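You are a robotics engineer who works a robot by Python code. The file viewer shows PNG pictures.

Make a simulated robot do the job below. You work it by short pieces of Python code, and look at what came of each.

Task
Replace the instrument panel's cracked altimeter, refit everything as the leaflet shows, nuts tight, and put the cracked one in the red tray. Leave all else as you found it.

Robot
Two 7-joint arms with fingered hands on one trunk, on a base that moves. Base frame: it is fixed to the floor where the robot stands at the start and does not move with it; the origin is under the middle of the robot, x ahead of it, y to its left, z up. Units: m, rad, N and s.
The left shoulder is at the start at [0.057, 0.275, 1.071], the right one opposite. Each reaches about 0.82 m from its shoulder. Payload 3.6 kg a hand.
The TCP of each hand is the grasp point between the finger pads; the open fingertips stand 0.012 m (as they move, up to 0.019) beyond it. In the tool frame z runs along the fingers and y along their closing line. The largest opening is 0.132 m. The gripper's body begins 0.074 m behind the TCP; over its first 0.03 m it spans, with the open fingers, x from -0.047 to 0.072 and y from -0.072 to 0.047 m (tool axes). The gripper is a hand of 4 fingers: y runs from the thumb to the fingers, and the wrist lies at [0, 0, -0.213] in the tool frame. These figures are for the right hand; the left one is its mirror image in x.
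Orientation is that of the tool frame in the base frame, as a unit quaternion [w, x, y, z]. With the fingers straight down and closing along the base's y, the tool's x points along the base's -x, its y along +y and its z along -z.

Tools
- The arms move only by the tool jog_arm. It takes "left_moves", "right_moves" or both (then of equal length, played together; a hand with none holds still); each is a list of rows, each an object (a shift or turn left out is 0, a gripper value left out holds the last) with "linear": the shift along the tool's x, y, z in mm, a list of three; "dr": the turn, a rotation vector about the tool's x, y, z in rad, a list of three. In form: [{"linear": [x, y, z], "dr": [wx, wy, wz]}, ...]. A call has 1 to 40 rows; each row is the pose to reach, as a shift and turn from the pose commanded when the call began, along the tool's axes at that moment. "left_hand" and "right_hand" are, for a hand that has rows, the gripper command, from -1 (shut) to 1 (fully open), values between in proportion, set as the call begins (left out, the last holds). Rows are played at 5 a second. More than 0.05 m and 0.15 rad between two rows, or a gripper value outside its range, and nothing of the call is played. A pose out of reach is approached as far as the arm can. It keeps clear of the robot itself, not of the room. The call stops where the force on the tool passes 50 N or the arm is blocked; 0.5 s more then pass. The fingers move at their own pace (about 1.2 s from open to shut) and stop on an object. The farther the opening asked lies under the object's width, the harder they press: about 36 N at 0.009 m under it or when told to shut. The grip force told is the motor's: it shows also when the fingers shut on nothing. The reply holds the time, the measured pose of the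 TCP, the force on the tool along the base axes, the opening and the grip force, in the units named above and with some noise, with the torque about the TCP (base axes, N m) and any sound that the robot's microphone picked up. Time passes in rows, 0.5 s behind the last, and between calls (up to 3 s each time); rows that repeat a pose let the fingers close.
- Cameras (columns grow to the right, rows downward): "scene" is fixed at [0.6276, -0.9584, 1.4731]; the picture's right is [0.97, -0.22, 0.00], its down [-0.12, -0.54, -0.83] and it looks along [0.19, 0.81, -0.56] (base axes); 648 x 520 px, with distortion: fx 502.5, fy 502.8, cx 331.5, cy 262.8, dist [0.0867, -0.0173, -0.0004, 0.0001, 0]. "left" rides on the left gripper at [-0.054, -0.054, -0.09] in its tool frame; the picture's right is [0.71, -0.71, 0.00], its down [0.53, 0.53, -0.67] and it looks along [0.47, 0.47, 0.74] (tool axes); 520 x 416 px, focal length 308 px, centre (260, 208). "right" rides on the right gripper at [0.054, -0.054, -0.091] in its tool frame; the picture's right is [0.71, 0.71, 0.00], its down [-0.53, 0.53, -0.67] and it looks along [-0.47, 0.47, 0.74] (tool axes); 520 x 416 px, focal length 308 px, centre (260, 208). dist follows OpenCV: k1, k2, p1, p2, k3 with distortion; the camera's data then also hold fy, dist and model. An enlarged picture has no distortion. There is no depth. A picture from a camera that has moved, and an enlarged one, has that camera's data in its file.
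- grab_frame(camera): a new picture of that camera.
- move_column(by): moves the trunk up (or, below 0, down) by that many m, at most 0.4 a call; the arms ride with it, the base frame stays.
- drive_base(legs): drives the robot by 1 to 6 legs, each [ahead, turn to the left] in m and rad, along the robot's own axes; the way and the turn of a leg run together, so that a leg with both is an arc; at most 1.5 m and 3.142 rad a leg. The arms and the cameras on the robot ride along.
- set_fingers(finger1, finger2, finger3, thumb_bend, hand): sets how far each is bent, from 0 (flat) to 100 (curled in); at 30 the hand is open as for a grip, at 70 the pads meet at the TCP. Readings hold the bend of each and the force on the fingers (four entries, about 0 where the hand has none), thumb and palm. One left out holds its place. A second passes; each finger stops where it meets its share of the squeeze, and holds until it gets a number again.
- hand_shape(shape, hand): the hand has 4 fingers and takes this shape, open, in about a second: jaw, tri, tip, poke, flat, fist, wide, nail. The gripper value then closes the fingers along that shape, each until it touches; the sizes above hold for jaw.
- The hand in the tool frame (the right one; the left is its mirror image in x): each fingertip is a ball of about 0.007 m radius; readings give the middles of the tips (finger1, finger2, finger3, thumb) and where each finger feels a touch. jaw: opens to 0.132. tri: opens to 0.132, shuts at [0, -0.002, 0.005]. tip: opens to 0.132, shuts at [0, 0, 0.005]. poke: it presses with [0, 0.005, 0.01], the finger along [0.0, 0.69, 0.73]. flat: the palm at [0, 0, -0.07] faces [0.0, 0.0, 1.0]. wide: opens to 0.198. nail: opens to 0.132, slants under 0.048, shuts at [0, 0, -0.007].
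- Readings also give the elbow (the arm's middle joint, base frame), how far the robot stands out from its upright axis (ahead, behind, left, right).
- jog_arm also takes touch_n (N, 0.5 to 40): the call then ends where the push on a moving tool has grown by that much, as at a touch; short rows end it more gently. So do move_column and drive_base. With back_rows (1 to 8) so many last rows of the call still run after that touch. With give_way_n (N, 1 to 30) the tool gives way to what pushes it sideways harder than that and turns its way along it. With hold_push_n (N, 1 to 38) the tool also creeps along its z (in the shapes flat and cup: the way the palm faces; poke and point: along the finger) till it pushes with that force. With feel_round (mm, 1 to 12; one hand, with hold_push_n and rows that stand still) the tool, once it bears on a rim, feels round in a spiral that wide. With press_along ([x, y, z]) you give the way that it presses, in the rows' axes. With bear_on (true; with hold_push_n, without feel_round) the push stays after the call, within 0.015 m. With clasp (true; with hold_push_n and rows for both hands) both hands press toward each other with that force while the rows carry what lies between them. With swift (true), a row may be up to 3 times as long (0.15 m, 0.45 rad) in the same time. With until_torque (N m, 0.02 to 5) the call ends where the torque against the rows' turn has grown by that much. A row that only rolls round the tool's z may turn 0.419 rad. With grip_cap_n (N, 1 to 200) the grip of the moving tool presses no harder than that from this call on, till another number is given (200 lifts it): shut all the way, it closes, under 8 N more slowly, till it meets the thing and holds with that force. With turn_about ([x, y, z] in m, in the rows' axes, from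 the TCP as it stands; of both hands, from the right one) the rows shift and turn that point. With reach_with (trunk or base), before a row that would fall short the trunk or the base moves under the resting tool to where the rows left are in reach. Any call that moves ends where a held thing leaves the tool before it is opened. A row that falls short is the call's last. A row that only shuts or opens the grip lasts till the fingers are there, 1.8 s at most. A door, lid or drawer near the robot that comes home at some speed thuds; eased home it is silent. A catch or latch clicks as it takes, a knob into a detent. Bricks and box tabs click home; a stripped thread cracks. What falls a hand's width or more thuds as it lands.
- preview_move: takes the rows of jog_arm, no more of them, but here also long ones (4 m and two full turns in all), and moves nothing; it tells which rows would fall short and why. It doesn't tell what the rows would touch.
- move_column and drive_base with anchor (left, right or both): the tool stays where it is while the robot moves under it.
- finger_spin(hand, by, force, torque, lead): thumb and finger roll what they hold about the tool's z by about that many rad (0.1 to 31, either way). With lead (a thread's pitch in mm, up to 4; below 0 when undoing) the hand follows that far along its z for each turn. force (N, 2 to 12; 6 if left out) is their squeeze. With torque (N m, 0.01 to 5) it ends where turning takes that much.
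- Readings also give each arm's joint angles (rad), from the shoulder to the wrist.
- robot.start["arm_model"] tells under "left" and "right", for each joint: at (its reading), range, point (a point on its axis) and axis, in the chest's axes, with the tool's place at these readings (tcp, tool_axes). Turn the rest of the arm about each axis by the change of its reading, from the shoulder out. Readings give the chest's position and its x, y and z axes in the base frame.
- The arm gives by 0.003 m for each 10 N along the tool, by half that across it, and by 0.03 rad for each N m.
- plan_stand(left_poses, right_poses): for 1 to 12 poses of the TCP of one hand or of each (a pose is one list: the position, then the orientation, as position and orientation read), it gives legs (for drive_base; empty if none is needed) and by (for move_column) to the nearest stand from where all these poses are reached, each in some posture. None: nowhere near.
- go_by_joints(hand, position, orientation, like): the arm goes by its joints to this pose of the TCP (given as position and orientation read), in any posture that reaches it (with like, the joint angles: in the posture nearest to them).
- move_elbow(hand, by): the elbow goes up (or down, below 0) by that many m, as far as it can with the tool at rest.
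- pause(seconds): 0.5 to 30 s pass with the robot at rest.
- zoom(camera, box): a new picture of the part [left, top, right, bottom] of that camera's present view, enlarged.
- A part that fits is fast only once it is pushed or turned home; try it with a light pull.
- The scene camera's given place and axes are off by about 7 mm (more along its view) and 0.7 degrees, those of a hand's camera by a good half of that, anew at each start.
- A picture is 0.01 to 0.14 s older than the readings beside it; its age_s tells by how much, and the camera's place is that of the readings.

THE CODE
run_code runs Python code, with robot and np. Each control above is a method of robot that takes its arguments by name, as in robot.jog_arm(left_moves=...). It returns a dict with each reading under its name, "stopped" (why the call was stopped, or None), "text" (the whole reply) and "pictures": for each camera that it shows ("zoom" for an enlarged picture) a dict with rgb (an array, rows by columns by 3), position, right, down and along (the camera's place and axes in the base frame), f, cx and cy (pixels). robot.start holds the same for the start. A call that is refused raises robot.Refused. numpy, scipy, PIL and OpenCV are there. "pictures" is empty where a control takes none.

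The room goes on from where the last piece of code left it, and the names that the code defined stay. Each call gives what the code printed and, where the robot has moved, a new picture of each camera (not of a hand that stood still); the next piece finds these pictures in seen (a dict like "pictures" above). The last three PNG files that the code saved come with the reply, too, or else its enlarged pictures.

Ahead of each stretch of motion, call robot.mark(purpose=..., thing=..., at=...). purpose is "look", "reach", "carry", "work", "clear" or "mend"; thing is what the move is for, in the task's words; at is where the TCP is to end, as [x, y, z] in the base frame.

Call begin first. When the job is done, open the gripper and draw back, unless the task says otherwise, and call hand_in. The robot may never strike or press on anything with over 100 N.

Request:
begin()

```text
The code runs in /workdir/runs/start0.
t: 0.0
left_position: [0.416, 0.0458, 1.0279]
left_orientation: [-0.001, 0.0, 1.0, 0.0]
left_wrist_force: [-0.2, 0.2, 0.4]
left_wrist_torque: [0.0, 0.03, 0.02]
left_grip_width: 0.1321
left_grip_force: 0.0
left_shape: jaw
left_bend: [30.0, 30.0, 30.0, 30.0]
left_finger forces: [0.0, 0.0, 0.1, 0.1, 0.1, 0.0]
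left_fingertips: [[-0.0724, 0.0002, 0.0054], [0.0006, 0.0732, 0.0049], [0.0731, 0.0003, 0.0051], [0.0002, -0.0734, 0.0057]]
left_joint angles: [1.878, 0.639, -1.11, 1.611, -1.25, 1.789, -0.133]
left_elbow: [0.3497, 0.3198, 1.1737]
right_position: [0.4065, -0.2311, 1.0786]
right_orientation: [-0.001, 0.0, 1.0, 0.0]
right_wrist_force: [0.1, 1.0, -0.4]
right_wrist_torque: [0.01, -0.02, -0.01]
right_grip_width: 0.1319
right_grip_force: 0.1
right_shape: jaw
right_bend: [30.0, 30.0, 30.0, 30.0]
right_finger forces: [0.1, 0.1, 0.0, 0.0, 0.0, 0.0]
right_fingertips: [[0.0724, -0.0007, 0.0048], [0.0003, 0.0722, 0.0043], [-0.072, -0.0006, 0.0046], [0.0001, -0.0727, 0.0053]]
right_joint angles: [1.707, 1.112, -0.857, 1.813, -1.159, 2.011, 2.791]
right_elbow: [0.2949, -0.4635, 1.159]
trunk travel left (down, up): [-0.325, 0.351]
robot x, y, heading: [-0.0051, -0.0031, -0.001]
stands out: [0.497, 0.25, 0.381, 0.534]
chest position: [0.017, -0.0001, 1.0482]
chest axes: [[0.9969, 0.0, -0.0789], [0.0, 1.0, 0.0], [0.0789, 0.0, 0.9969]]
at 0 s; pictures: scene, right, left
```

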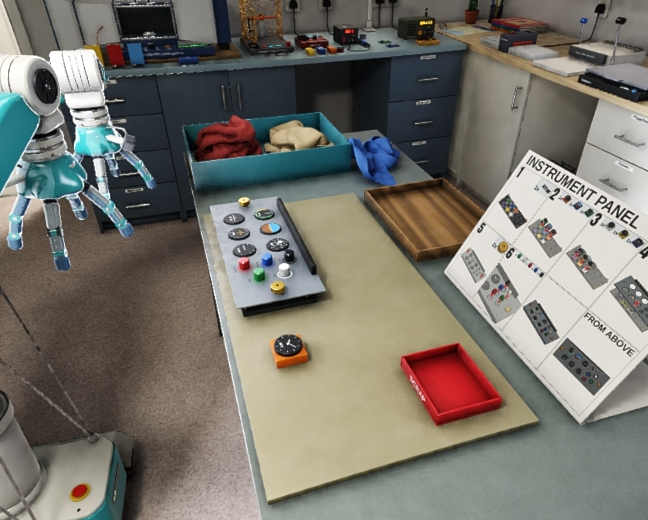

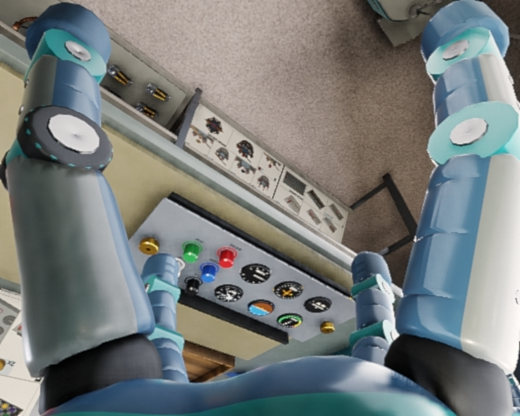

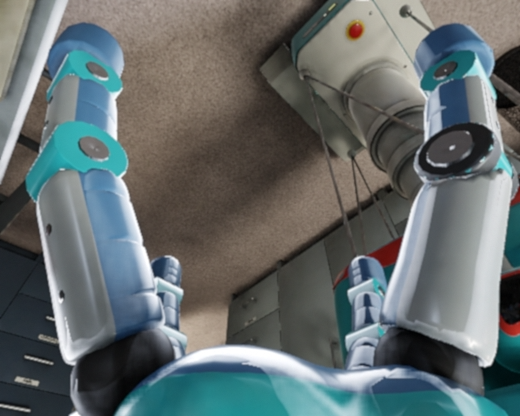

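```python
import numpy as np
from PIL import Image
def save(p,name):
    Image.fromarray(p['rgb']).save(name)
r=robot.zoom(camera='scene',box=[440,140,648,430]); save(r['pictures']['zoom'],'z1.png')
print({k:v for k,v in r['pictures']['zoom'].items() if k!='rgb'}, r['pictures']['zoom']['rgb'].shape)
r=robot.zoom(camera='scene',box=[190,185,350,325]); save(r['pictures']['zoom'],'z2.png')
print(robot.start.keys())
print(robot.start['arm_model'])
print({k:v for k,v in robot.start['pictures']['scene'].items() if k!='rgb'})
```

```text
{'position': array([ 0.6276, -0.9584,  1.4731]), 'right': array([ 0.9747, -0.2236,  0.    ]), 'down': array([-0.1245, -0.543 , -0.8304]), 'along': array([ 0.1857,  0.8094, -0.5571]), 'f': 911.2, 'cx': 65.3, 'cy': 220.4, 'age_s': 0.036} (520, 648, 3)
dict_keys(['stopped', 'text', 't', 'left_position', 'left_orientation', 'left_wrist_force', 'left_wrist_torque', 'left_grip_width', 'left_grip_force', 'left_shape', 'left_bend', 'left_finger forces', 'left_fingertips', 'left_joint angles', 'left_elbow', 'right_position', 'right_orientation', 'right_wrist_force', 'right_wrist_torque', 'right_grip_width', 'right_grip_force', 'right_shape', 'right_bend', 'right_finger forces', 'right_fingertips', 'right_joint angles', 'right_elbow', 'trunk travel left (down, up)', 'robot x, y, heading', 'stands out', 'chest position', 'chest axes', 'pictures', 'arm_model'])
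{'left': {'at': [1.87867, 0.63827, -1.11003, 1.61111, -1.24896, 1.78949, -0.13299], 'range': [[-1.15192, 2.96706], [-0.40143, 2.56563], [-2.56563, 2.56563], [0.03491, 2.51327], [-2.86234, 2.86234], [-2.00713, 2.00713], [-3.00197, 3.00197]], 'point': [[0.0188, 0.2146, 0.0014], [0.038, 0.2749, 0.0265], [0.1221, 0.2967, 0.0613], [0.3227, 0.3195, 0.1496], [0.3593, 0.2359, 0.1815], [0.3813, 0.0464, 0.2258], [0.3856, 0.0465, 0.171]], 'axis': [[0.0003, -0.9553, -0.2955], [-0.3039, -0.2816, 0.9101], [-0.8986, -0.2325, -0.372], [0.4129, -0.1617, -0.8963], [-0.1119, 0.9677, -0.2261], [0.9881, 0.1326, 0.0783], [-0.0789, -0.0003, 0.9969]], 'slides': [False, False, False, False, False, False, False], 'tcp': [0.3981, 0.0465, 0.0136], 'tool_axes': [[-0.9969, 0.0001, -0.0789], [0.0001, 1.0, 0.0003], [0.0789, 0.0003, -0.9969]]}, 'right': {'at': [1.70658, 1.1109, -0.85643, 1.8134, -1.15925, 2.01044, 2.79078], 'range': [[-1.15192, 2.96706], [-0.40143, 2.56563], [-2.56563, 2.56563], [0.03491, 2.51327], [-2.86234, 2.86234], [-2.00713, 2.00713], [-3.00197, 3.00197]], 'point': [[0.0188, -0.2146, 0.0014], [0.0387, -0.2758, 0.0233], [0.1026, -0.3381, 0.0517], [0.2648, -0.4626, 0.1338], [0.3127, -0.3981, 0.1875], [0.3668, -0.2317, 0.2755], [0.3712, -0.2317, 0.2206]], 'axis': [[-0.0003, -0.9553, 0.2955], [0.1363, -0.2928, -0.9464], [0.6822, -0.665, 0.304], [-0.5737, -0.2289, 0.7864], [0.2763, 0.8498, 0.4489], [-0.9362, 0.3435, -0.0742], [0.079, 0.0, -0.9969]], 'slides': [False, False, False, False, False, False, False], 'tcp': [0.3837, -0.2317, 0.0632], 'tool_axes': [[-0.9969, -0.0001, -0.079], [-0.0001, 1.0, 0.0], [0.079, 0.0, -0.9969]]}}
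{'position': array([ 0.6276, -0.9584,  1.4731]), 'right': array([ 0.9747, -0.2236,  0.    ]), 'down': array([-0.1245, -0.543 , -0.8304]), 'along': array([ 0.1857,  0.8094, -0.5571]), 'f': 502.5, 'cx': 331.5, 'cy': 262.8, 'fy': 502.8, 'dist': array([ 0.0867, -0.0173, -0.0004,  0.0001,  0.    ]), 'model': 'radial', 'age_s': 0.036}
at 0 s; pictures: z1.png, z2.png
```

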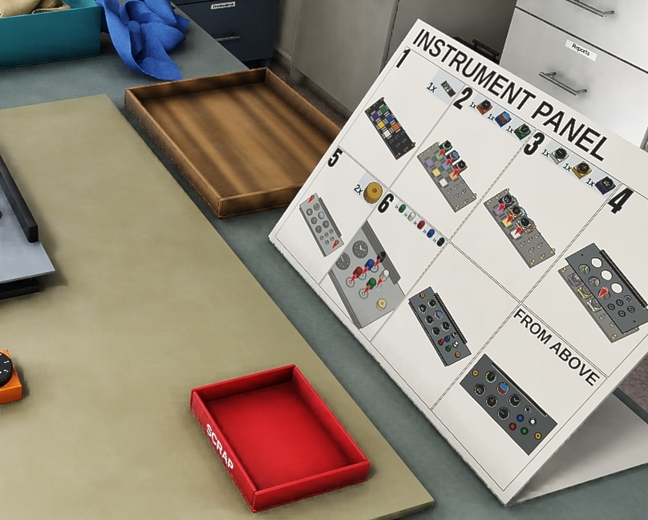

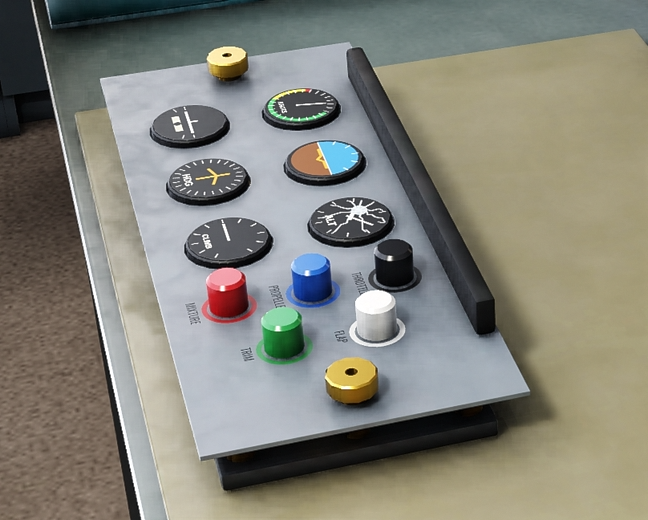

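```python
def Z(cam,box,name=None):
    r=robot.zoom(camera=cam,box=list(box)); p=r['pictures']['zoom']
    if name: save(p,name)
    return p
Z('scene',[480,160,580,260],'z1.png');Z('scene',[555,190,648,340],'z2.png');Z('scene',[450,230,570,350],'z3.png')
```

```text
at 0 s; pictures: z1.png, z2.png, z3.png
```

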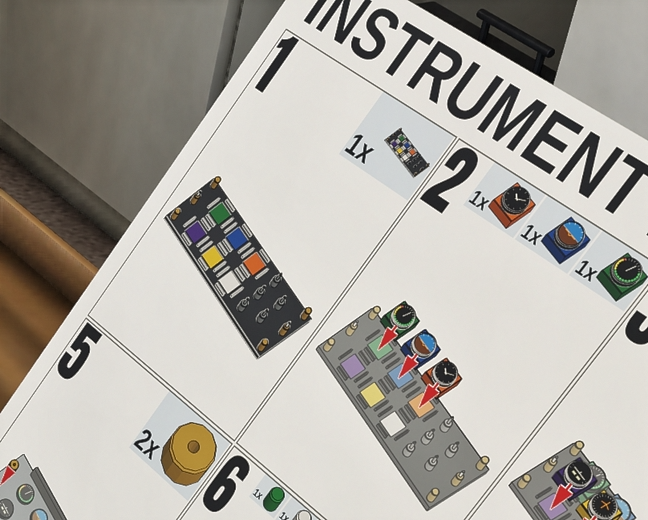

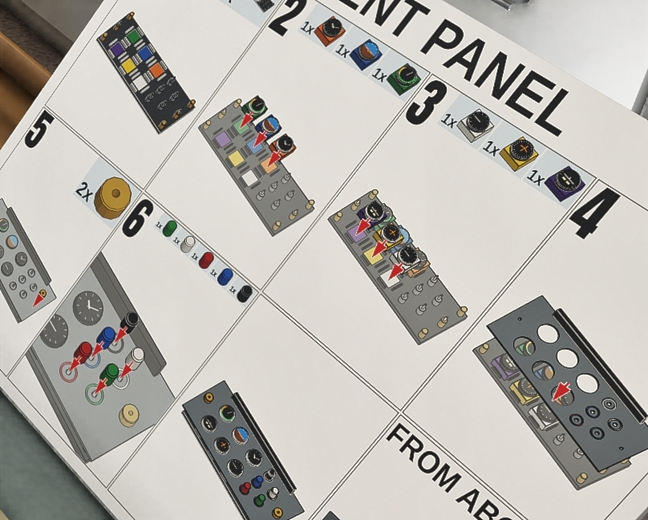

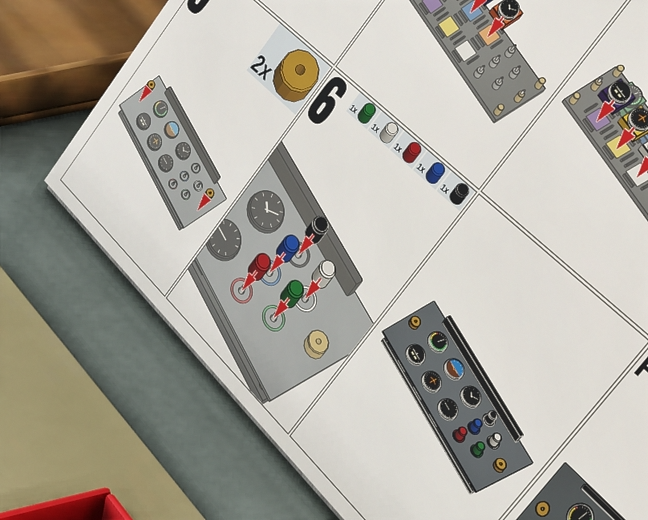

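```python
Z('scene',[490,185,545,235],'z1.png');Z('scene',[520,205,575,262],'z2.png');Z('scene',[598,265,648,340],'z3.png')
```

```text
at 0 s; pictures: z1.png, z2.png, z3.png
```

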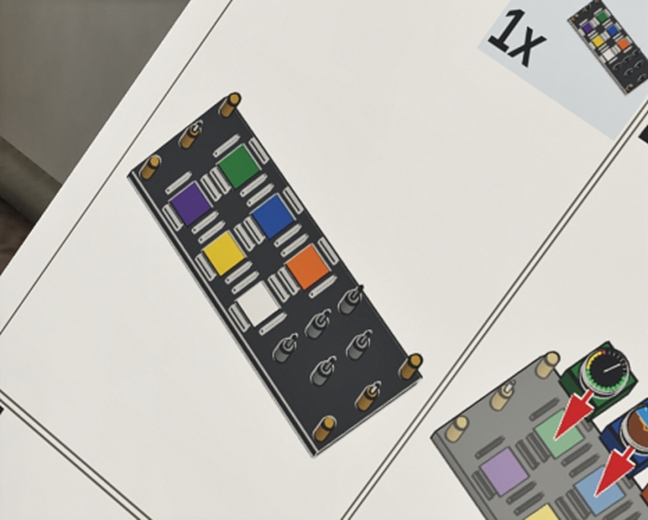

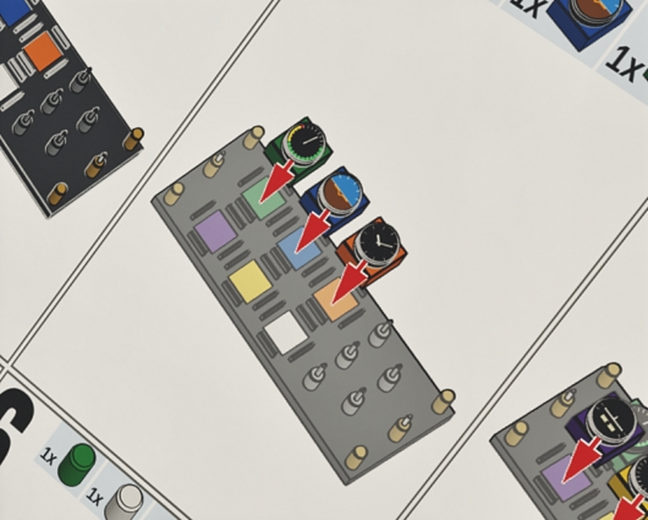

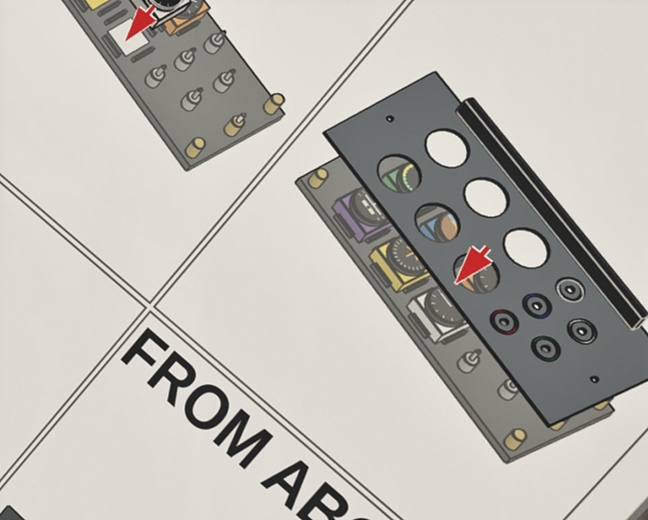

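```python
Z('scene',[545,330,620,402],'z1.png');Z('scene',[470,255,535,330],'z2.png');Z('scene',[260,325,320,375],'z3.png')
```

```text
at 0 s; pictures: z1.png, z2.png, z3.png
```

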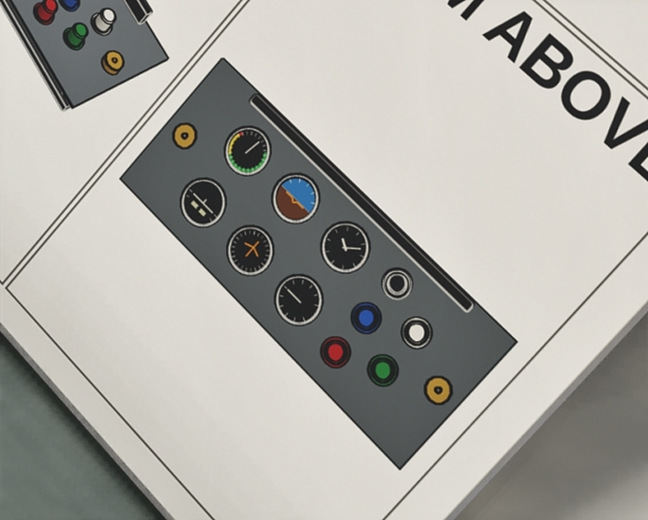

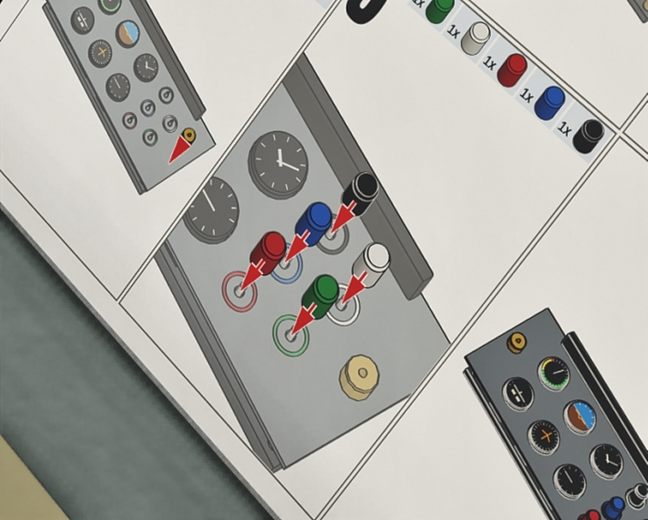

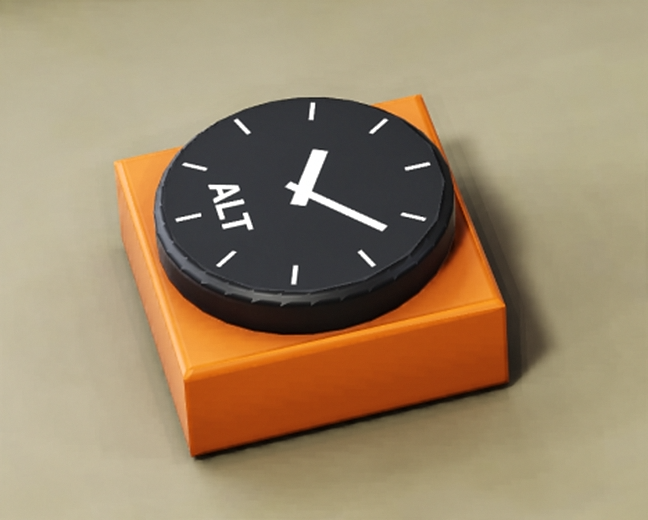

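```python
PZ={}
PZ['s1']=Z('scene',[225,245,330,325],'z1.png');PZ['s2']=Z('scene',[200,190,305,270],'z2.png');PZ['r1']=Z('right',[120,185,360,360],'z3.png')
for k,p in PZ.items(): print(k,{a:b for a,b in p.items() if a!='rgb'},p['rgb'].shape)
```

```text
s1 {'position': array([ 0.6276, -0.9584,  1.4731]), 'right': array([ 0.9747, -0.2236,  0.    ]), 'down': array([-0.1245, -0.543 , -0.8304]), 'along': array([ 0.1857,  0.8094, -0.5571]), 'f': 3113.9, 'cx': 657.3, 'cy': 122.5, 'age_s': 0.036} (520, 648, 3)
s2 {'position': array([ 0.6276, -0.9584,  1.4731]), 'right': array([ 0.9747, -0.2236,  0.    ]), 'down': array([-0.1245, -0.543 , -0.8304]), 'along': array([ 0.1857,  0.8094, -0.5571]), 'f': 3123.4, 'cx': 812.5, 'cy': 463.1, 'age_s': 0.036} (520, 648, 3)
r1 {'position': array([ 0.3516, -0.2863,  1.1689]), 'right': array([-0.7077,  0.7065,  0.0009]), 'down': array([0.5268, 0.5268, 0.667 ]), 'along': array([ 0.4708,  0.4725, -0.745 ]), 'f': 667.4, 'cx': 303.3, 'cy': 68.2, 'age_s': 0.032} (416, 520, 3)
at 0 s; pictures: z1.png, z2.png, z3.png
```

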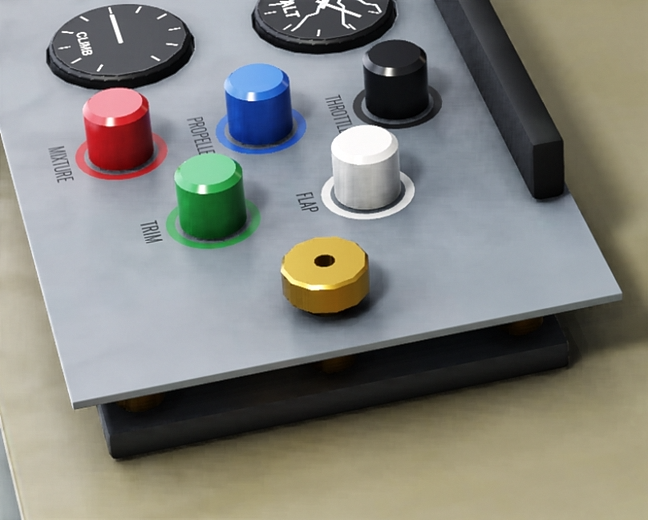

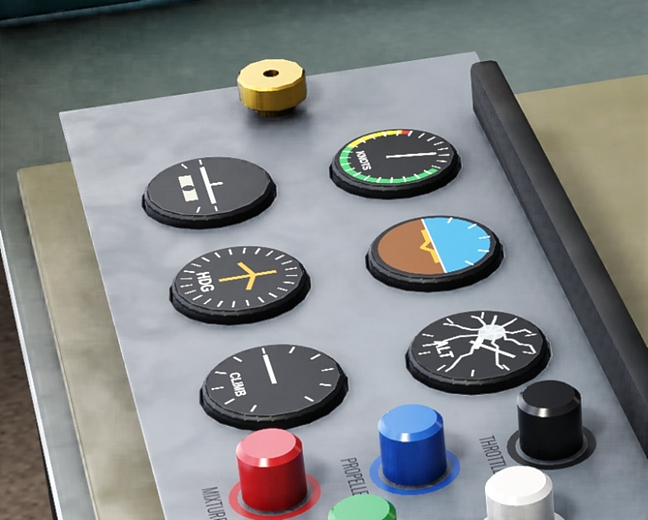

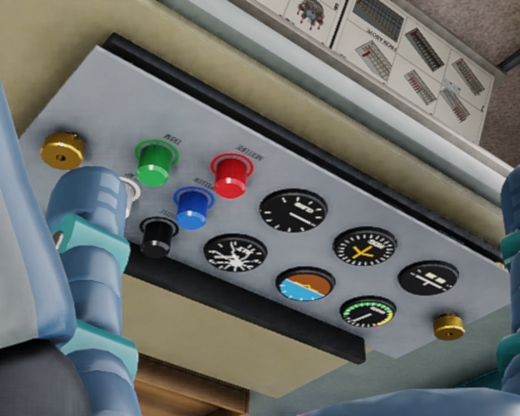

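```python
PZ['r2']=Z('right',[130,215,250,311],'z1.png');PZ['r3']=Z('right',[240,255,360,351],'z2.png');PZ['r4']=Z('right',[170,95,360,245],'z3.png')
```

```text
at 0 s; pictures: z1.png, z2.png, z3.png
```

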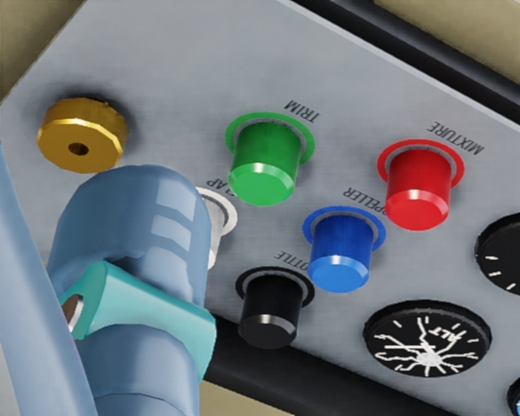

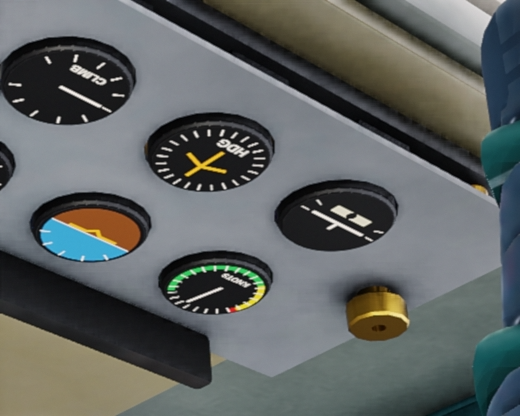

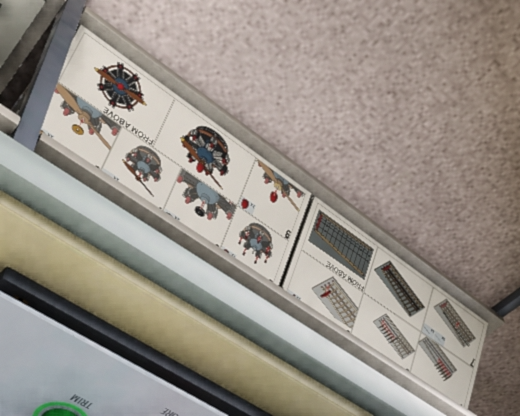

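```python
def ray(p,u,v):
    x=(u-p['cx'])/p['f']; y=(v-p['cy'])/p.get('fy',p['f'])
    if 'dist' in p:
        import cv2
        K=np.array([[p['f'],0,p['cx']],[0,p['fy'],p['cy']],[0,0,1]])
        x,y=cv2.undistortPoints(np.array([[[u,v]]],float),K,np.array(p['dist']))[0,0]
    d=np.array(p['along'])+x*np.array(p['right'])+y*np.array(p['down'])
    return np.array(p['position'],float),d/np.linalg.norm(d)
def tri(*obs):
    A=np.zeros((3,3));b=np.zeros(3);R=[]
    for p,u,v in obs:
        o,d=ray(p,u,v);M=np.eye(3)-np.outer(d,d);A+=M;b+=M@o;R.append((o,M))
    X=np.linalg.solve(A,b)
    return X,[round(1000*np.linalg.norm(M@(X-o)),1) for o,M in R]
def onz(p,u,v,z):
    o,d=ray(p,u,v);return o+d*(z-o[2])/d[2]
def proj(p,X):
    X=np.array(X)-np.array(p['position']);z=X@np.array(p['along'])
    x=X@np.array(p['right'])/z;y=X@np.array(p['down'])/z
    if 'dist' in p:
        k1,k2,p1,p2,k3=p['dist'];r2=x*x+y*y;s=1+k1*r2+k2*r2*r2+k3*r2**3
        x,y=x*s+2*p1*x*y+p2*(r2+2*x*x),y*s+p1*(r2+2*y*y)+2*p2*x*y
    return np.array([p['cx']+p['f']*x,p['cy']+p.get('fy',p['f'])*y])
np.set_printoptions(precision=4,suppress=True,linewidth=150)
s1,s2,r2,r3=PZ['s1'],PZ['s2'],PZ['r2'],PZ['r3']
obs={'nutR':[(s1,324.5,260.5),(r2,78.5,149.5)],
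'green':[(s1,209,172),(r2,260.5,186.5)],
'red':[(s1,116.5,106),(r2,418,210.5)],
'blue':[(s1,257,81),(r2,338,275)],
'black':[(s1,395,57),(r2,267.5,332)],
'nutL':[(s2,270.5,73),(r3,378.5,328)],
'climb':[(s2,274,380),(r3,67,87)],
'hdg':[(s2,240,279),(r3,209,157)],
'turn':[(s2,208,187),(r3,336,220)],
'knots':[(s2,396,157),(r3,215,287)],
'att':[(s2,434,246),(r3,89,232)],
'alt':[(s2,478,345),(r2,427,345)],
}
T={}
for k,o in obs.items():
    T[k],e=tri(*o);print(k,T[k],e)
print(tri((s1,74,406),(PZ['r1'],96,46)))
print(tri((s2,477,53),(r3,274,376)))
```

```text
nutR [ 0.7017 -0.1597  0.8843] [np.float64(2.4), np.float64(2.4)]
green [ 0.6709 -0.1084  0.8882] [np.float64(2.6), np.float64(2.6)]
red [ 0.6445 -0.0621  0.8877] [np.float64(3.0), np.float64(3.0)]
blue [ 0.6927 -0.0581  0.888 ] [np.float64(3.2), np.float64(3.2)]
black [ 0.7412 -0.0532  0.8874] [np.float64(3.5), np.float64(3.5)]
nutL [0.6684 0.2189 0.8851] [np.float64(4.8), np.float64(4.8)]
climb [0.6498 0.0029 0.8728] [np.float64(3.5), np.float64(3.5)]
hdg [0.6434 0.0759 0.8729] [np.float64(4.1), np.float64(4.1)]
turn [0.6366 0.1492 0.8733] [np.float64(4.5), np.float64(4.5)]
knots [0.7119 0.1583 0.8722] [np.float64(5.0), np.float64(5.0)]
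att [0.7175 0.0831 0.873 ] [np.float64(4.6), np.float64(4.6)]
alt [0.7243 0.0104 0.8723] [np.float64(3.8), np.float64(3.8)]
(array([ 0.6187, -0.1922,  0.8666]), [np.float64(1.8), np.float64(1.8)])
(array([0.7581, 0.2573, 0.8655]), [np.float64(5.0), np.float64(5.0)])
at 0 s; pictures: none, as the robot has not moved
```

```python
print(tri((s1,113,458),(PZ['r1'],115,33)))
S=robot.start['pictures']['scene']
for z in (0.825,0.835):
  print(z)
  for n,uv in dict(matFR=(268,501),matBR=(539,421),matBL=(355,194),matFL=(197,207),tedge1=(262,519),tedge2=(192,195),trayA=(437,425),trayB=(502,408),spare=(276,369),spare2=(308,363),wood1=(415,262),wood2=(366,206),leaf1=(444,273),leaf2=(581,425)).items():
    print('  ',n,onz(S,*uv,z))
PZ['sA']=Z('scene',[0,330,200,520],'z1.png')
PZ['sB']=Z('scene',[385,330,520,440],'z2.png')
PZ['sC']=Z('scene',[260,325,320,375])
print(onz(S,80,492,0.25),onz(S,120,465,0.25))
```

```text
(array([ 0.6286, -0.1801,  0.8345]), [np.float64(1.5), np.float64(1.5)])
0.825
   matFR [ 0.6323 -0.5568  0.825 ]
   matBR [ 1.0592 -0.5187  0.825 ]
   matBL [0.9901 0.3169 0.825 ]
   matFL [0.5446 0.3342 0.825 ]
   tedge1 [ 0.622  -0.5789  0.825 ]
   tedge2 [0.5316 0.4126 0.825 ]
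   trayA [ 0.9022 -0.4932  0.825 ]
   trayB [ 1.0164 -0.4842  0.825 ]
   spare [ 0.674  -0.3208  0.825 ]
   spare2 [ 0.7313 -0.3193  0.825 ]
   wood1 [ 1.0328 -0.0568  0.825 ]
   wood2 [1.0004 0.2377 0.825 ]
   leaf1 [ 1.0798 -0.113   0.825 ]
   leaf2 [ 1.1171 -0.5381  0.825 ]
0.835
   matFR [ 0.6322 -0.563   0.835 ]
   matBR [ 1.0526 -0.5255  0.835 ]
   matBL [0.9845 0.2973 0.835 ]
   matFL [0.5459 0.3142 0.835 ]
   tedge1 [ 0.6221 -0.5848  0.835 ]
   tedge2 [0.533  0.3915 0.835 ]
   trayA [ 0.898  -0.5004  0.835 ]
   trayB [ 1.0104 -0.4916  0.835 ]
   spare [ 0.6733 -0.3307  0.835 ]
   spare2 [ 0.7297 -0.3292  0.835 ]
   wood1 [ 1.0265 -0.0707  0.835 ]
   wood2 [0.9946 0.2192 0.835 ]
   leaf1 [ 1.0729 -0.1261  0.835 ]
   leaf2 [ 1.1095 -0.5445  0.835 ]
[ 0.1756 -0.0603  0.25  ] [ 0.2631 -0.0049  0.25  ]
at 0 s; pictures: z1.png, z2.png
```

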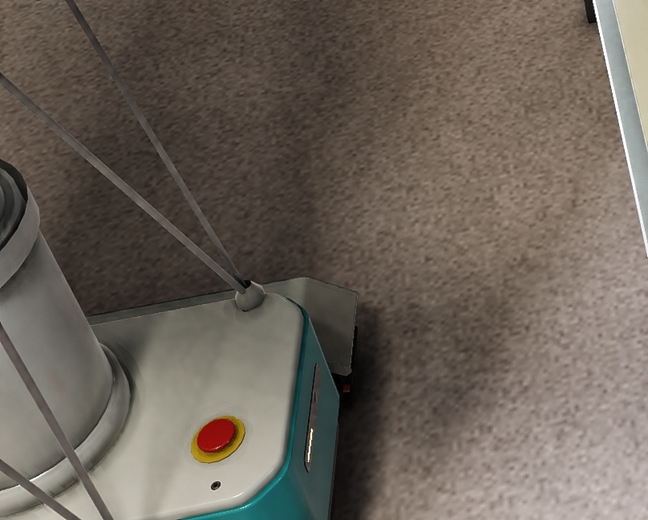

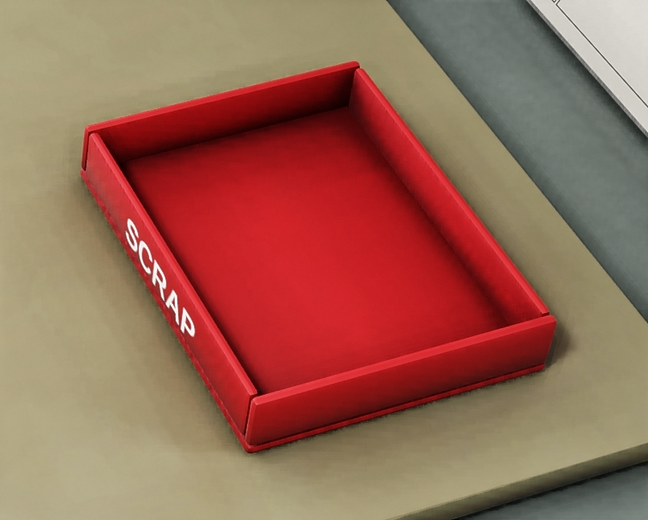

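```python
Z('scene',[0,110,170,280],'z1.png')
from scipy.spatial.transform import Rotation as Rot
def Rdown(yaw):
    # tool z down; yaw 0 = tool y along base +y
    return Rot.from_euler('z',yaw).as_matrix()@np.array([[-1,0,0],[0,1,0],[0,0,-1.]])
def q_of(R):
    x,y,z,w=Rot.from_matrix(R).as_quat();return [float(w),float(x),float(y),float(z)]
def R_of(q): return Rot.from_quat([q[1],q[2],q[3],q[0]]).as_matrix()
def pose(p,yaw): return [float(a) for a in p]+q_of(Rdown(yaw))
rp=[pose((0.645,-0.062,0.88),0),pose((0.741,-0.053,0.88),0),pose((0.70,-0.16,0.88),0),pose((0.70,-0.30,0.85),0),pose((0.94,-0.41,0.87),0),pose((0.724,0.01,0.87),0)]
lp=[pose((0.668,0.219,0.88),0),pose((0.77,0.04,0.88),0),pose((0.77,0.25,0.95),0)]
print(robot.plan_stand(left_poses=lp,right_poses=rp)['text'])
print(robot.plan_stand(left_poses=lp,right_poses=rp[:4])['text'])
print([m for m in dir(robot) if not m.startswith('_')])
for k in ['s1']:
    for n,uv in dict(c1=(74,406),c2=(622,294),shieldbase=(533,199),shieldbase2=(564,195)).items(): print(n,onz(PZ[k],*uv,0.866))
for n,uv in dict(c3=(60,113),c4=(477,53)).items(): print(n,onz(PZ['s2'],*uv,0.866))
```

```text
legs: [[0.0, -0.197], [0.3824, 0.0], [0.0, 0.197]]
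by: -0.1
legs: [[0.3, 0.0]]
by: -0.1
['Refused', 'start']
c1 [ 0.6197 -0.189   0.866 ]
c2 [ 0.7966 -0.1708  0.866 ]
shieldbase [ 0.7787 -0.1122  0.866 ]
shieldbase2 [ 0.7894 -0.1122  0.866 ]
c3 [0.5816 0.2507 0.866 ]
c4 [0.7595 0.2674 0.866 ]
at 0 s; pictures: scene, z1.png
```

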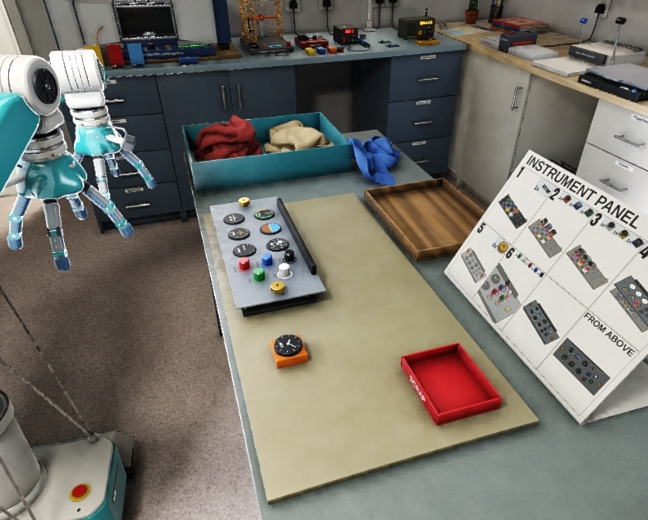

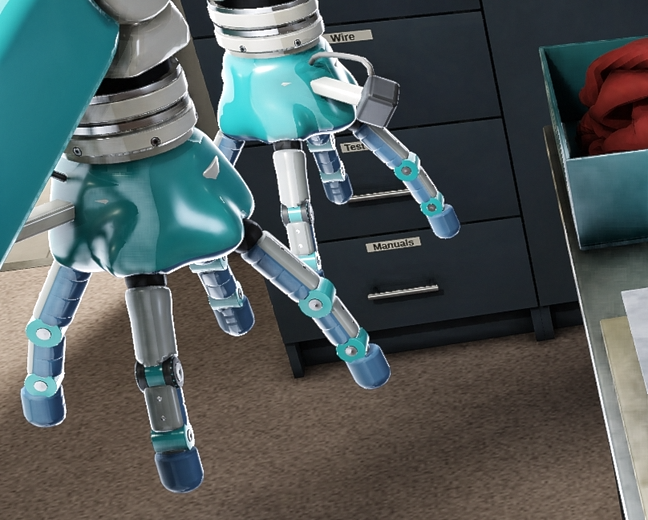

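```python
Rr=robot.start['pictures']['right'];Lf=robot.start['pictures']['left']
for n,uv in dict(shelfA=(203,93),shelfB=(352,208),legfoot=(387,177),legfoot2=(420,228),bar=(352,205),basecorner=(392,45),tableedgeA=(180,150),tableedgeB=(345,253)).items():
    print(n,[onz(Rr,*uv,z)[:2] for z in (0.0,0.2,0.4,0.6,0.82)])
for n,uv in dict(baseFL=(262,75),baseFLtop=(295,45),basefront=(330,3),tleg=(35,175)).items():
    print(n,[onz(Lf,*uv,z)[:2] for z in (0.0,0.1,0.2,0.3,0.82)])
for n,uv in dict(baseFL=(134,435),baseFLtop=(118,445),basef=(126,470),leg=(220,335)).items():
    print(n,[onz(S,*uv,z)[:2] for z in (0.0,0.1,0.2,0.3)])
Z('right',[150,0,440,260],'z1.png');Z('left',[240,0,460,176],'z2.png')
```

```text
shelfA [array([ 0.8279, -0.1158]), array([ 0.7464, -0.1449]), array([ 0.6649, -0.1741]), array([ 0.5834, -0.2033]), array([ 0.4938, -0.2354])]
shelfB [array([0.7588, 0.7865]), array([0.6891, 0.603 ]), array([0.6194, 0.4194]), array([0.5498, 0.2359]), array([0.4731, 0.0339])]
legfoot [array([0.533 , 0.7372]), array([0.502 , 0.5621]), array([0.4709, 0.387 ]), array([0.4399, 0.2118]), array([0.4057, 0.0192])]
legfoot2 [array([0.5806, 1.1701]), array([0.5414, 0.9209]), array([0.5022, 0.6717]), array([0.463 , 0.4225]), array([0.42  , 0.1484])]
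bar [array([0.7473, 0.7693]), array([0.6796, 0.5887]), array([0.6119, 0.4081]), array([0.5442, 0.2274]), array([0.4697, 0.0288])]
basecorner [array([0.2331, 0.2424]), array([0.2534, 0.152 ]), array([0.2736, 0.0615]), array([ 0.2939, -0.029 ]), array([ 0.3162, -0.1285])]
tableedgeA [array([ 1.0971, -0.0315]), array([ 0.9696, -0.0751]), array([ 0.842 , -0.1187]), array([ 0.7144, -0.1623]), array([ 0.5741, -0.2103])]
tableedgeB [array([0.9881, 1.058 ]), array([0.8792, 0.828 ]), array([0.7703, 0.598 ]), array([0.6614, 0.368 ]), array([0.5416, 0.115 ])]
baseFL [array([0.2004, 0.2552]), array([0.2246, 0.2317]), array([0.2488, 0.2082]), array([0.273 , 0.1846]), array([0.3989, 0.0623])]
baseFLtop [array([0.1914, 0.1102]), array([0.2165, 0.0997]), array([0.2415, 0.0891]), array([0.2665, 0.0785]), array([0.3965, 0.0236])]
basefront [array([ 0.2048, -0.0418]), array([ 0.2286, -0.0388]), array([ 0.2524, -0.0357]), array([ 0.2762, -0.0327]), array([ 0.4001, -0.0169])]
tleg [array([0.6095, 1.2761]), array([0.5972, 1.1613]), array([0.5848, 1.0465]), array([0.5724, 0.9317]), array([0.5081, 0.3348])]
baseFL [array([0.2199, 0.2989]), array([0.2476, 0.2136]), array([0.2753, 0.1282]), array([0.303 , 0.0429])]
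baseFLtop [array([0.1726, 0.2704]), array([0.2035, 0.187 ]), array([0.2344, 0.1036]), array([0.2653, 0.0202])]
basef [array([0.2092, 0.1666]), array([0.2376, 0.0902]), array([0.266 , 0.0138]), array([ 0.2944, -0.0625])]
leg [array([0.5249, 0.7447]), array([0.5318, 0.6291]), array([0.5388, 0.5135]), array([0.5458, 0.3979])]
at 0 s; pictures: z1.png, z2.png
```

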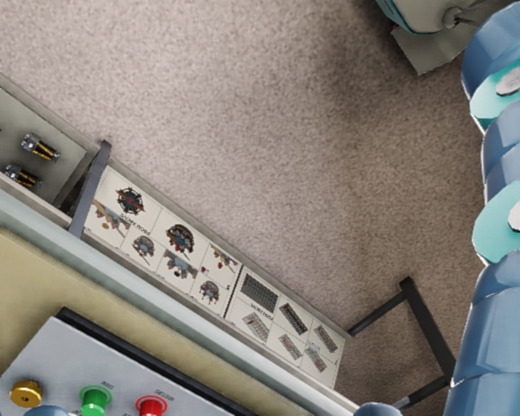

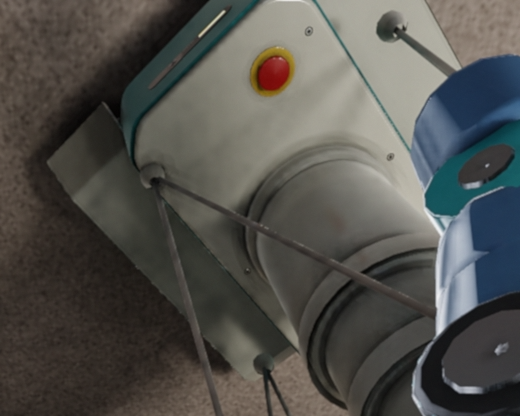

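```python
from scipy.optimize import least_squares
AM=robot.start['arm_model']
def fk_chest(side,q):
    m=AM[side];R=np.eye(3);t=np.zeros(3);pts=[]
    for i in range(7):
        a=np.array(m['axis'][i]);a=a/np.linalg.norm(a);p=np.array(m['point'][i])
        pts.append(R@p+t)
        Ri=Rot.from_rotvec(a*(q[i]-m['at'][i])).as_matrix()
        t=t+R@(p-Ri@p);R=R@Ri
    return R@np.array(m['tcp'])+t,R@np.array(m['tool_axes']).T,pts
C0p=np.array(robot.start['chest position']);C0R=np.array(robot.start['chest axes']).T
def chest_at(x,y,h):
    Rz=Rot.from_euler('z',h).as_matrix();b=np.array([-0.0051,-0.0031,0])
    return np.array([x,y,0])+Rz@(C0p-b),Rz@C0R
def ik(side,p,R,chest,q0=None):
    cp,cR=chest;m=AM[side];q0=np.array(m['at'] if q0 is None else q0);lo,hi=np.array(m['range']).T
    def f(q):
        P,Q,_=fk_chest(side,q)
        return np.r_[(cp+cR@P-p)*10,Rot.from_matrix(cR@Q@R.T).as_rotvec(),0.003*(q-q0)]
    s=least_squares(f,np.clip(q0,lo+.02,hi-.02),bounds=(lo+.01,hi-.01))
    P,Q,pts=fk_chest(side,s.x)
    return s.x,np.linalg.norm(cp+cR@P-p),cp+cR@pts[3]
print(C0p+C0R@fk_chest('right',AM['right']['at'])[0])
d=np.deg2rad
for st in [(0.33,0.012,0.09),(0.36,0.012,0.09)]:
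    ch=chest_at(*st);print(st)
    for side,n,p,yaw in [('right','red',(0.645,-0.062,0.88),50),('right','redup',(0.645,-0.062,0.93),50),('right','nut',(0.70,-0.16,0.88),95),('right','spare',(0.70,-0.3,0.86),50),('right','tray',(0.95,-0.41,0.86),50),('right','trayup',(0.95,-0.41,0.92),50),('right','shield',(0.78,-0.08,0.88),50),('right','park',(0.97,-0.07,0.845),50),('right','parkup',(0.97,-0.07,0.92),50),('left','nut',(0.668,0.219,0.88),5),('left','shield',(0.755,0.2,0.88),-40),('left','park',(0.945,0.21,0.845),-40)]:
        q,e,el=ik(side,np.array(p),Rdown(d(yaw)),ch);print('  ',side,n,q.round(2),round(e*1000,1),el)
```

```text
[ 0.4045 -0.2318  1.0809]
(0.33, 0.012, 0.09)
   right red [ 1.44  0.73 -1.07  2.29 -1.52  1.72  2.63] 0.0 [ 0.7185 -0.3387  1.0497]
   right redup [ 1.54  0.75 -0.97  2.26 -1.37  1.76  2.64] 0.0 [ 0.7194 -0.335   1.0817]
   right nut [ 1.28  1.09 -0.96  2.29 -1.5   1.7   1.47] 0.0 [ 0.6663 -0.4448  1.0536]
   right spare [ 1.15  1.63 -1.05  2.34 -1.47  1.43  1.78] 0.0 [ 0.5414 -0.5391  1.1117]
   right tray [ 1.34  1.13 -1.13  0.99 -1.56  1.59  0.93] 0.0 [ 0.6632 -0.4491  1.0669]
   right trayup [ 1.45  1.14 -1.12  0.96 -1.56  1.71  0.92] 0.0 [ 0.6652 -0.4441  1.0939]
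   right shield [ 1.45  0.81 -1.09  1.87 -1.56  1.69  2.13] 0.0 [ 0.7123 -0.3594  1.0583]
   right park [ 1.59  0.42 -1.25  0.71 -1.6   1.57  1.39] 0.0 [ 0.7293 -0.2309  1.0599]
   right parkup [ 1.71  0.43 -1.21  0.66 -1.57  1.69  1.37] 0.0 [ 0.7272 -0.2242  1.0997]
   left nut [ 1.5   1.03 -1.19  2.25 -1.47  1.56 -0.04] 0.0 [0.6027 0.501  1.0938]
   left shield [ 1.53  0.88 -1.22  1.88 -1.5   1.59 -1.04] 0.0 [0.6322 0.4621 1.0861]
   left park [ 1.62  0.42 -1.34  0.69 -1.51  1.53 -1.76] 0.0 [0.6793 0.3246 1.0671]
(0.36, 0.012, 0.09)
   right red [ 1.45  0.7  -1.07  2.38 -1.51  1.72  2.75] 0.0 [ 0.7513 -0.3276  1.0488]
   right redup [ 1.56  0.72 -0.97  2.35 -1.34  1.75  2.76] 0.0 [ 0.7518 -0.3248  1.0849]
   right nut [ 1.27  1.09 -0.94  2.39 -1.49  1.71  1.57] 0.0 [ 0.695  -0.4464  1.0512]
   right spare [ 1.16  1.7  -1.08  2.45 -1.46  1.38  1.83] 0.0 [ 0.553  -0.544   1.1245]
   right tray [ 1.27  1.24 -1.09  1.21 -1.55  1.58  1.03] 0.0 [ 0.6684 -0.4771  1.0686]
   right trayup [ 1.38  1.25 -1.06  1.18 -1.53  1.71  1.02] 0.0 [ 0.6703 -0.4731  1.0928]
   right shield [ 1.43  0.82 -1.08  1.98 -1.55  1.7   2.23] 0.0 [ 0.7404 -0.3644  1.0559]
   right park [ 1.55  0.53 -1.23  1.   -1.61  1.58  1.56] 0.0 [ 0.7598 -0.2691  1.0568]
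   right parkup [ 1.66  0.55 -1.18  0.97 -1.56  1.7   1.54] 0.0 [ 0.7589 -0.2645  1.0953]
   left nut [ 1.5   1.05 -1.18  2.36 -1.46  1.55  0.05] 0.0 [0.6283 0.5057 1.0951]
   left shield [ 1.52  0.91 -1.2   2.01 -1.49  1.59 -0.95] 0.0 [0.6559 0.4719 1.086 ]
   left park [ 1.59  0.55 -1.33  1.   -1.53  1.53 -1.59] 0.0 [0.7023 0.3674 1.0689]
at 0 s; pictures: none, as the robot has not moved
```

```python
LOG=[]
def rd(r,sides=('left','right')):
    for s in sides:
        R=R_of(r[s+'_orientation']);yaw=np.degrees(np.arctan2(-R[0,1],R[1,1]))
        print(s,'p',np.array(r[s+'_position']),'yaw %.2f'%yaw,'z-axis',R[:,2],'F',r[s+'_wrist_force'],'M',r[s+'_wrist_torque'],'w',r[s+'_grip_width'],'gf',r[s+'_grip_force'],'ff',r[s+'_finger forces'])
    print('t',r['t'],'stopped',r['stopped'])
robot.mark(purpose='reach',thing='instrument panel',at=[0.765,-0.178,1.079])
r=robot.drive_base(legs=[[0.34,0.09]]);last=r
print(r['text'])
```

```text
t: 2.7
left_position: [0.7477, 0.0992, 1.0292]
left_orientation: [-0.001, -0.046, 0.999, 0.0]
left_wrist_force: [0.7, 0.1, 0.8]
left_wrist_torque: [0.04, -0.01, 0.0]
left_grip_width: 0.1321
left_grip_force: 0.1
left_shape: jaw
left_bend: [30.0, 30.0, 30.0, 30.0]
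left_finger forces: [0.1, 0.1, 0.0, 0.1, 0.1, 0.0]
left_fingertips: [[-0.0724, 0.0002, 0.0054], [0.0006, 0.0732, 0.0049], [0.0731, 0.0003, 0.0051], [0.0002, -0.0734, 0.0057]]
left_joint angles: [1.878, 0.639, -1.11, 1.611, -1.248, 1.789, -0.133]
left_elbow: [0.6594, 0.3648, 1.1698]
right_position: [0.7632, -0.1788, 1.0795]
right_orientation: [-0.001, -0.047, 0.999, 0.0]
right_wrist_force: [0.4, 0.9, -0.5]
right_wrist_torque: [0.03, 0.02, 0.02]
right_grip_width: 0.1319
right_grip_force: 0.0
right_shape: jaw
right_bend: [30.0, 30.0, 30.0, 30.0]
right_finger forces: [0.1, 0.0, 0.1, 0.0, 0.1, 0.1]
right_fingertips: [[0.0724, -0.0007, 0.0048], [0.0003, 0.0722, 0.0043], [-0.072, -0.0006, 0.0046], [0.0001, -0.0727, 0.0053]]
right_joint angles: [1.707, 1.112, -0.857, 1.813, -1.159, 2.011, 2.791]
right_elbow: [0.6731, -0.417, 1.161]
trunk travel left (down, up): [-0.325, 0.351]
robot x, y, heading: [0.338, 0.0107, 0.094]
stands out: [0.497, 0.259, 0.381, 0.534]
chest position: [0.3551, 0.0161, 1.048]
chest axes: [[0.9925, 0.0934, -0.0785], [-0.0937, 0.9956, -0.0001], [0.0782, 0.0074, 0.9969]]
at 3 s; pictures: scene, right, left
```

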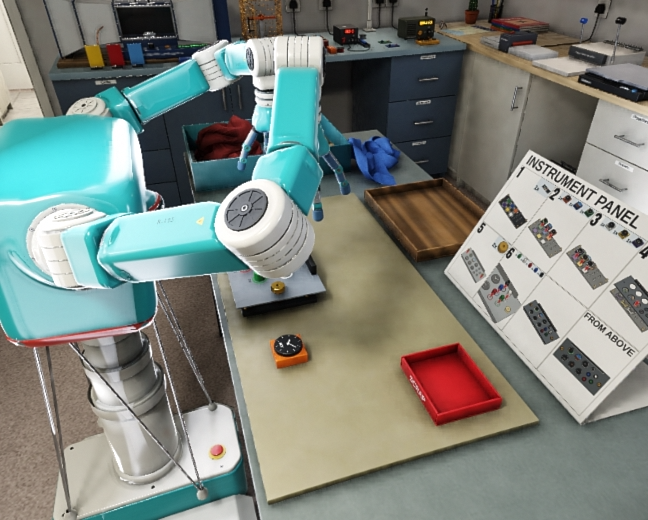

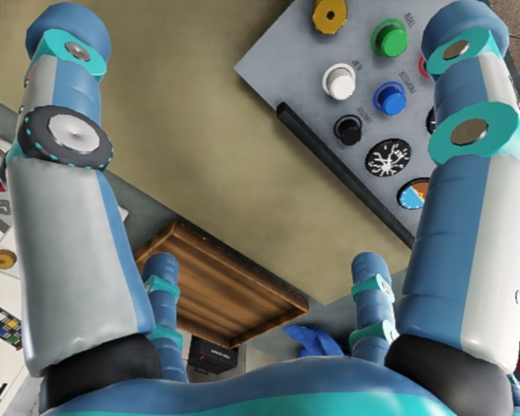

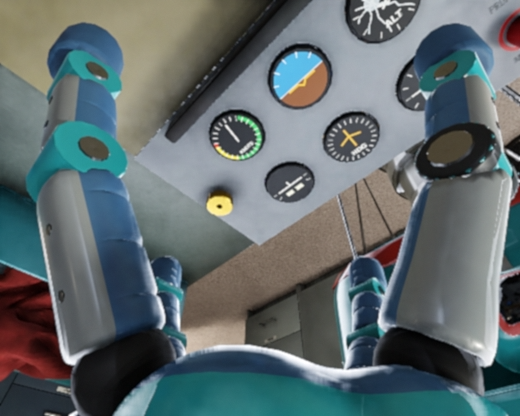

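```python
def ZZ(key,cam,box,name=None):
    p=Z(cam,box,name);p['cam']=cam;PZ[key]=p;return p
for k in PZ: PZ[k]['cam']='scene' if k[0]=='s' else 'right'
ZZ('r5','right',[300,0,440,112],'z1.png');ZZ('r6','right',[300,90,440,202],'z2.png');ZZ('r7','right',[220,40,320,120],'z3.png')
```

```text
at 3 s; pictures: z1.png, z2.png, z3.png
```

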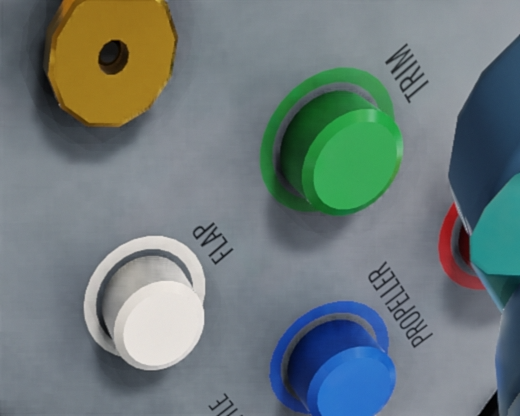

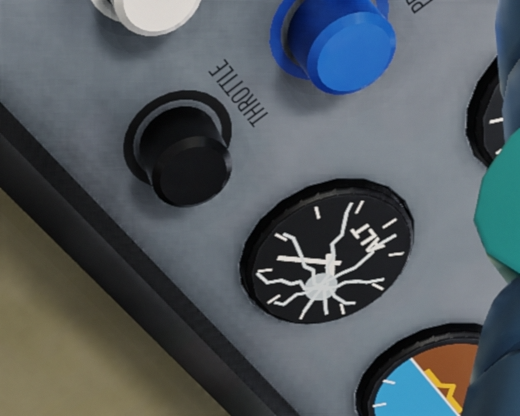

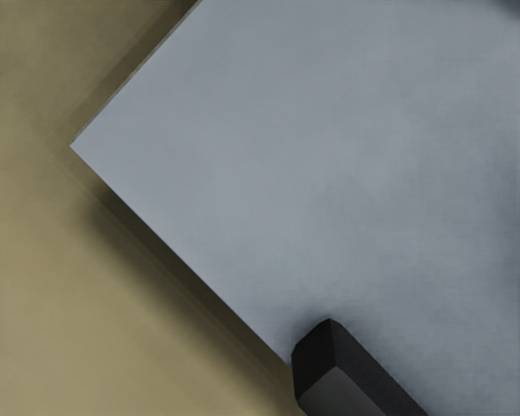

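```python
ZZ('l1','left',[125,125,285,253],'z1.png');ZZ('l2','left',[255,30,425,166],'z2.png');ZZ('l3','left',[190,180,250,228],'z3.png')
```

```text
at 3 s; pictures: z1.png, z2.png, z3.png
```

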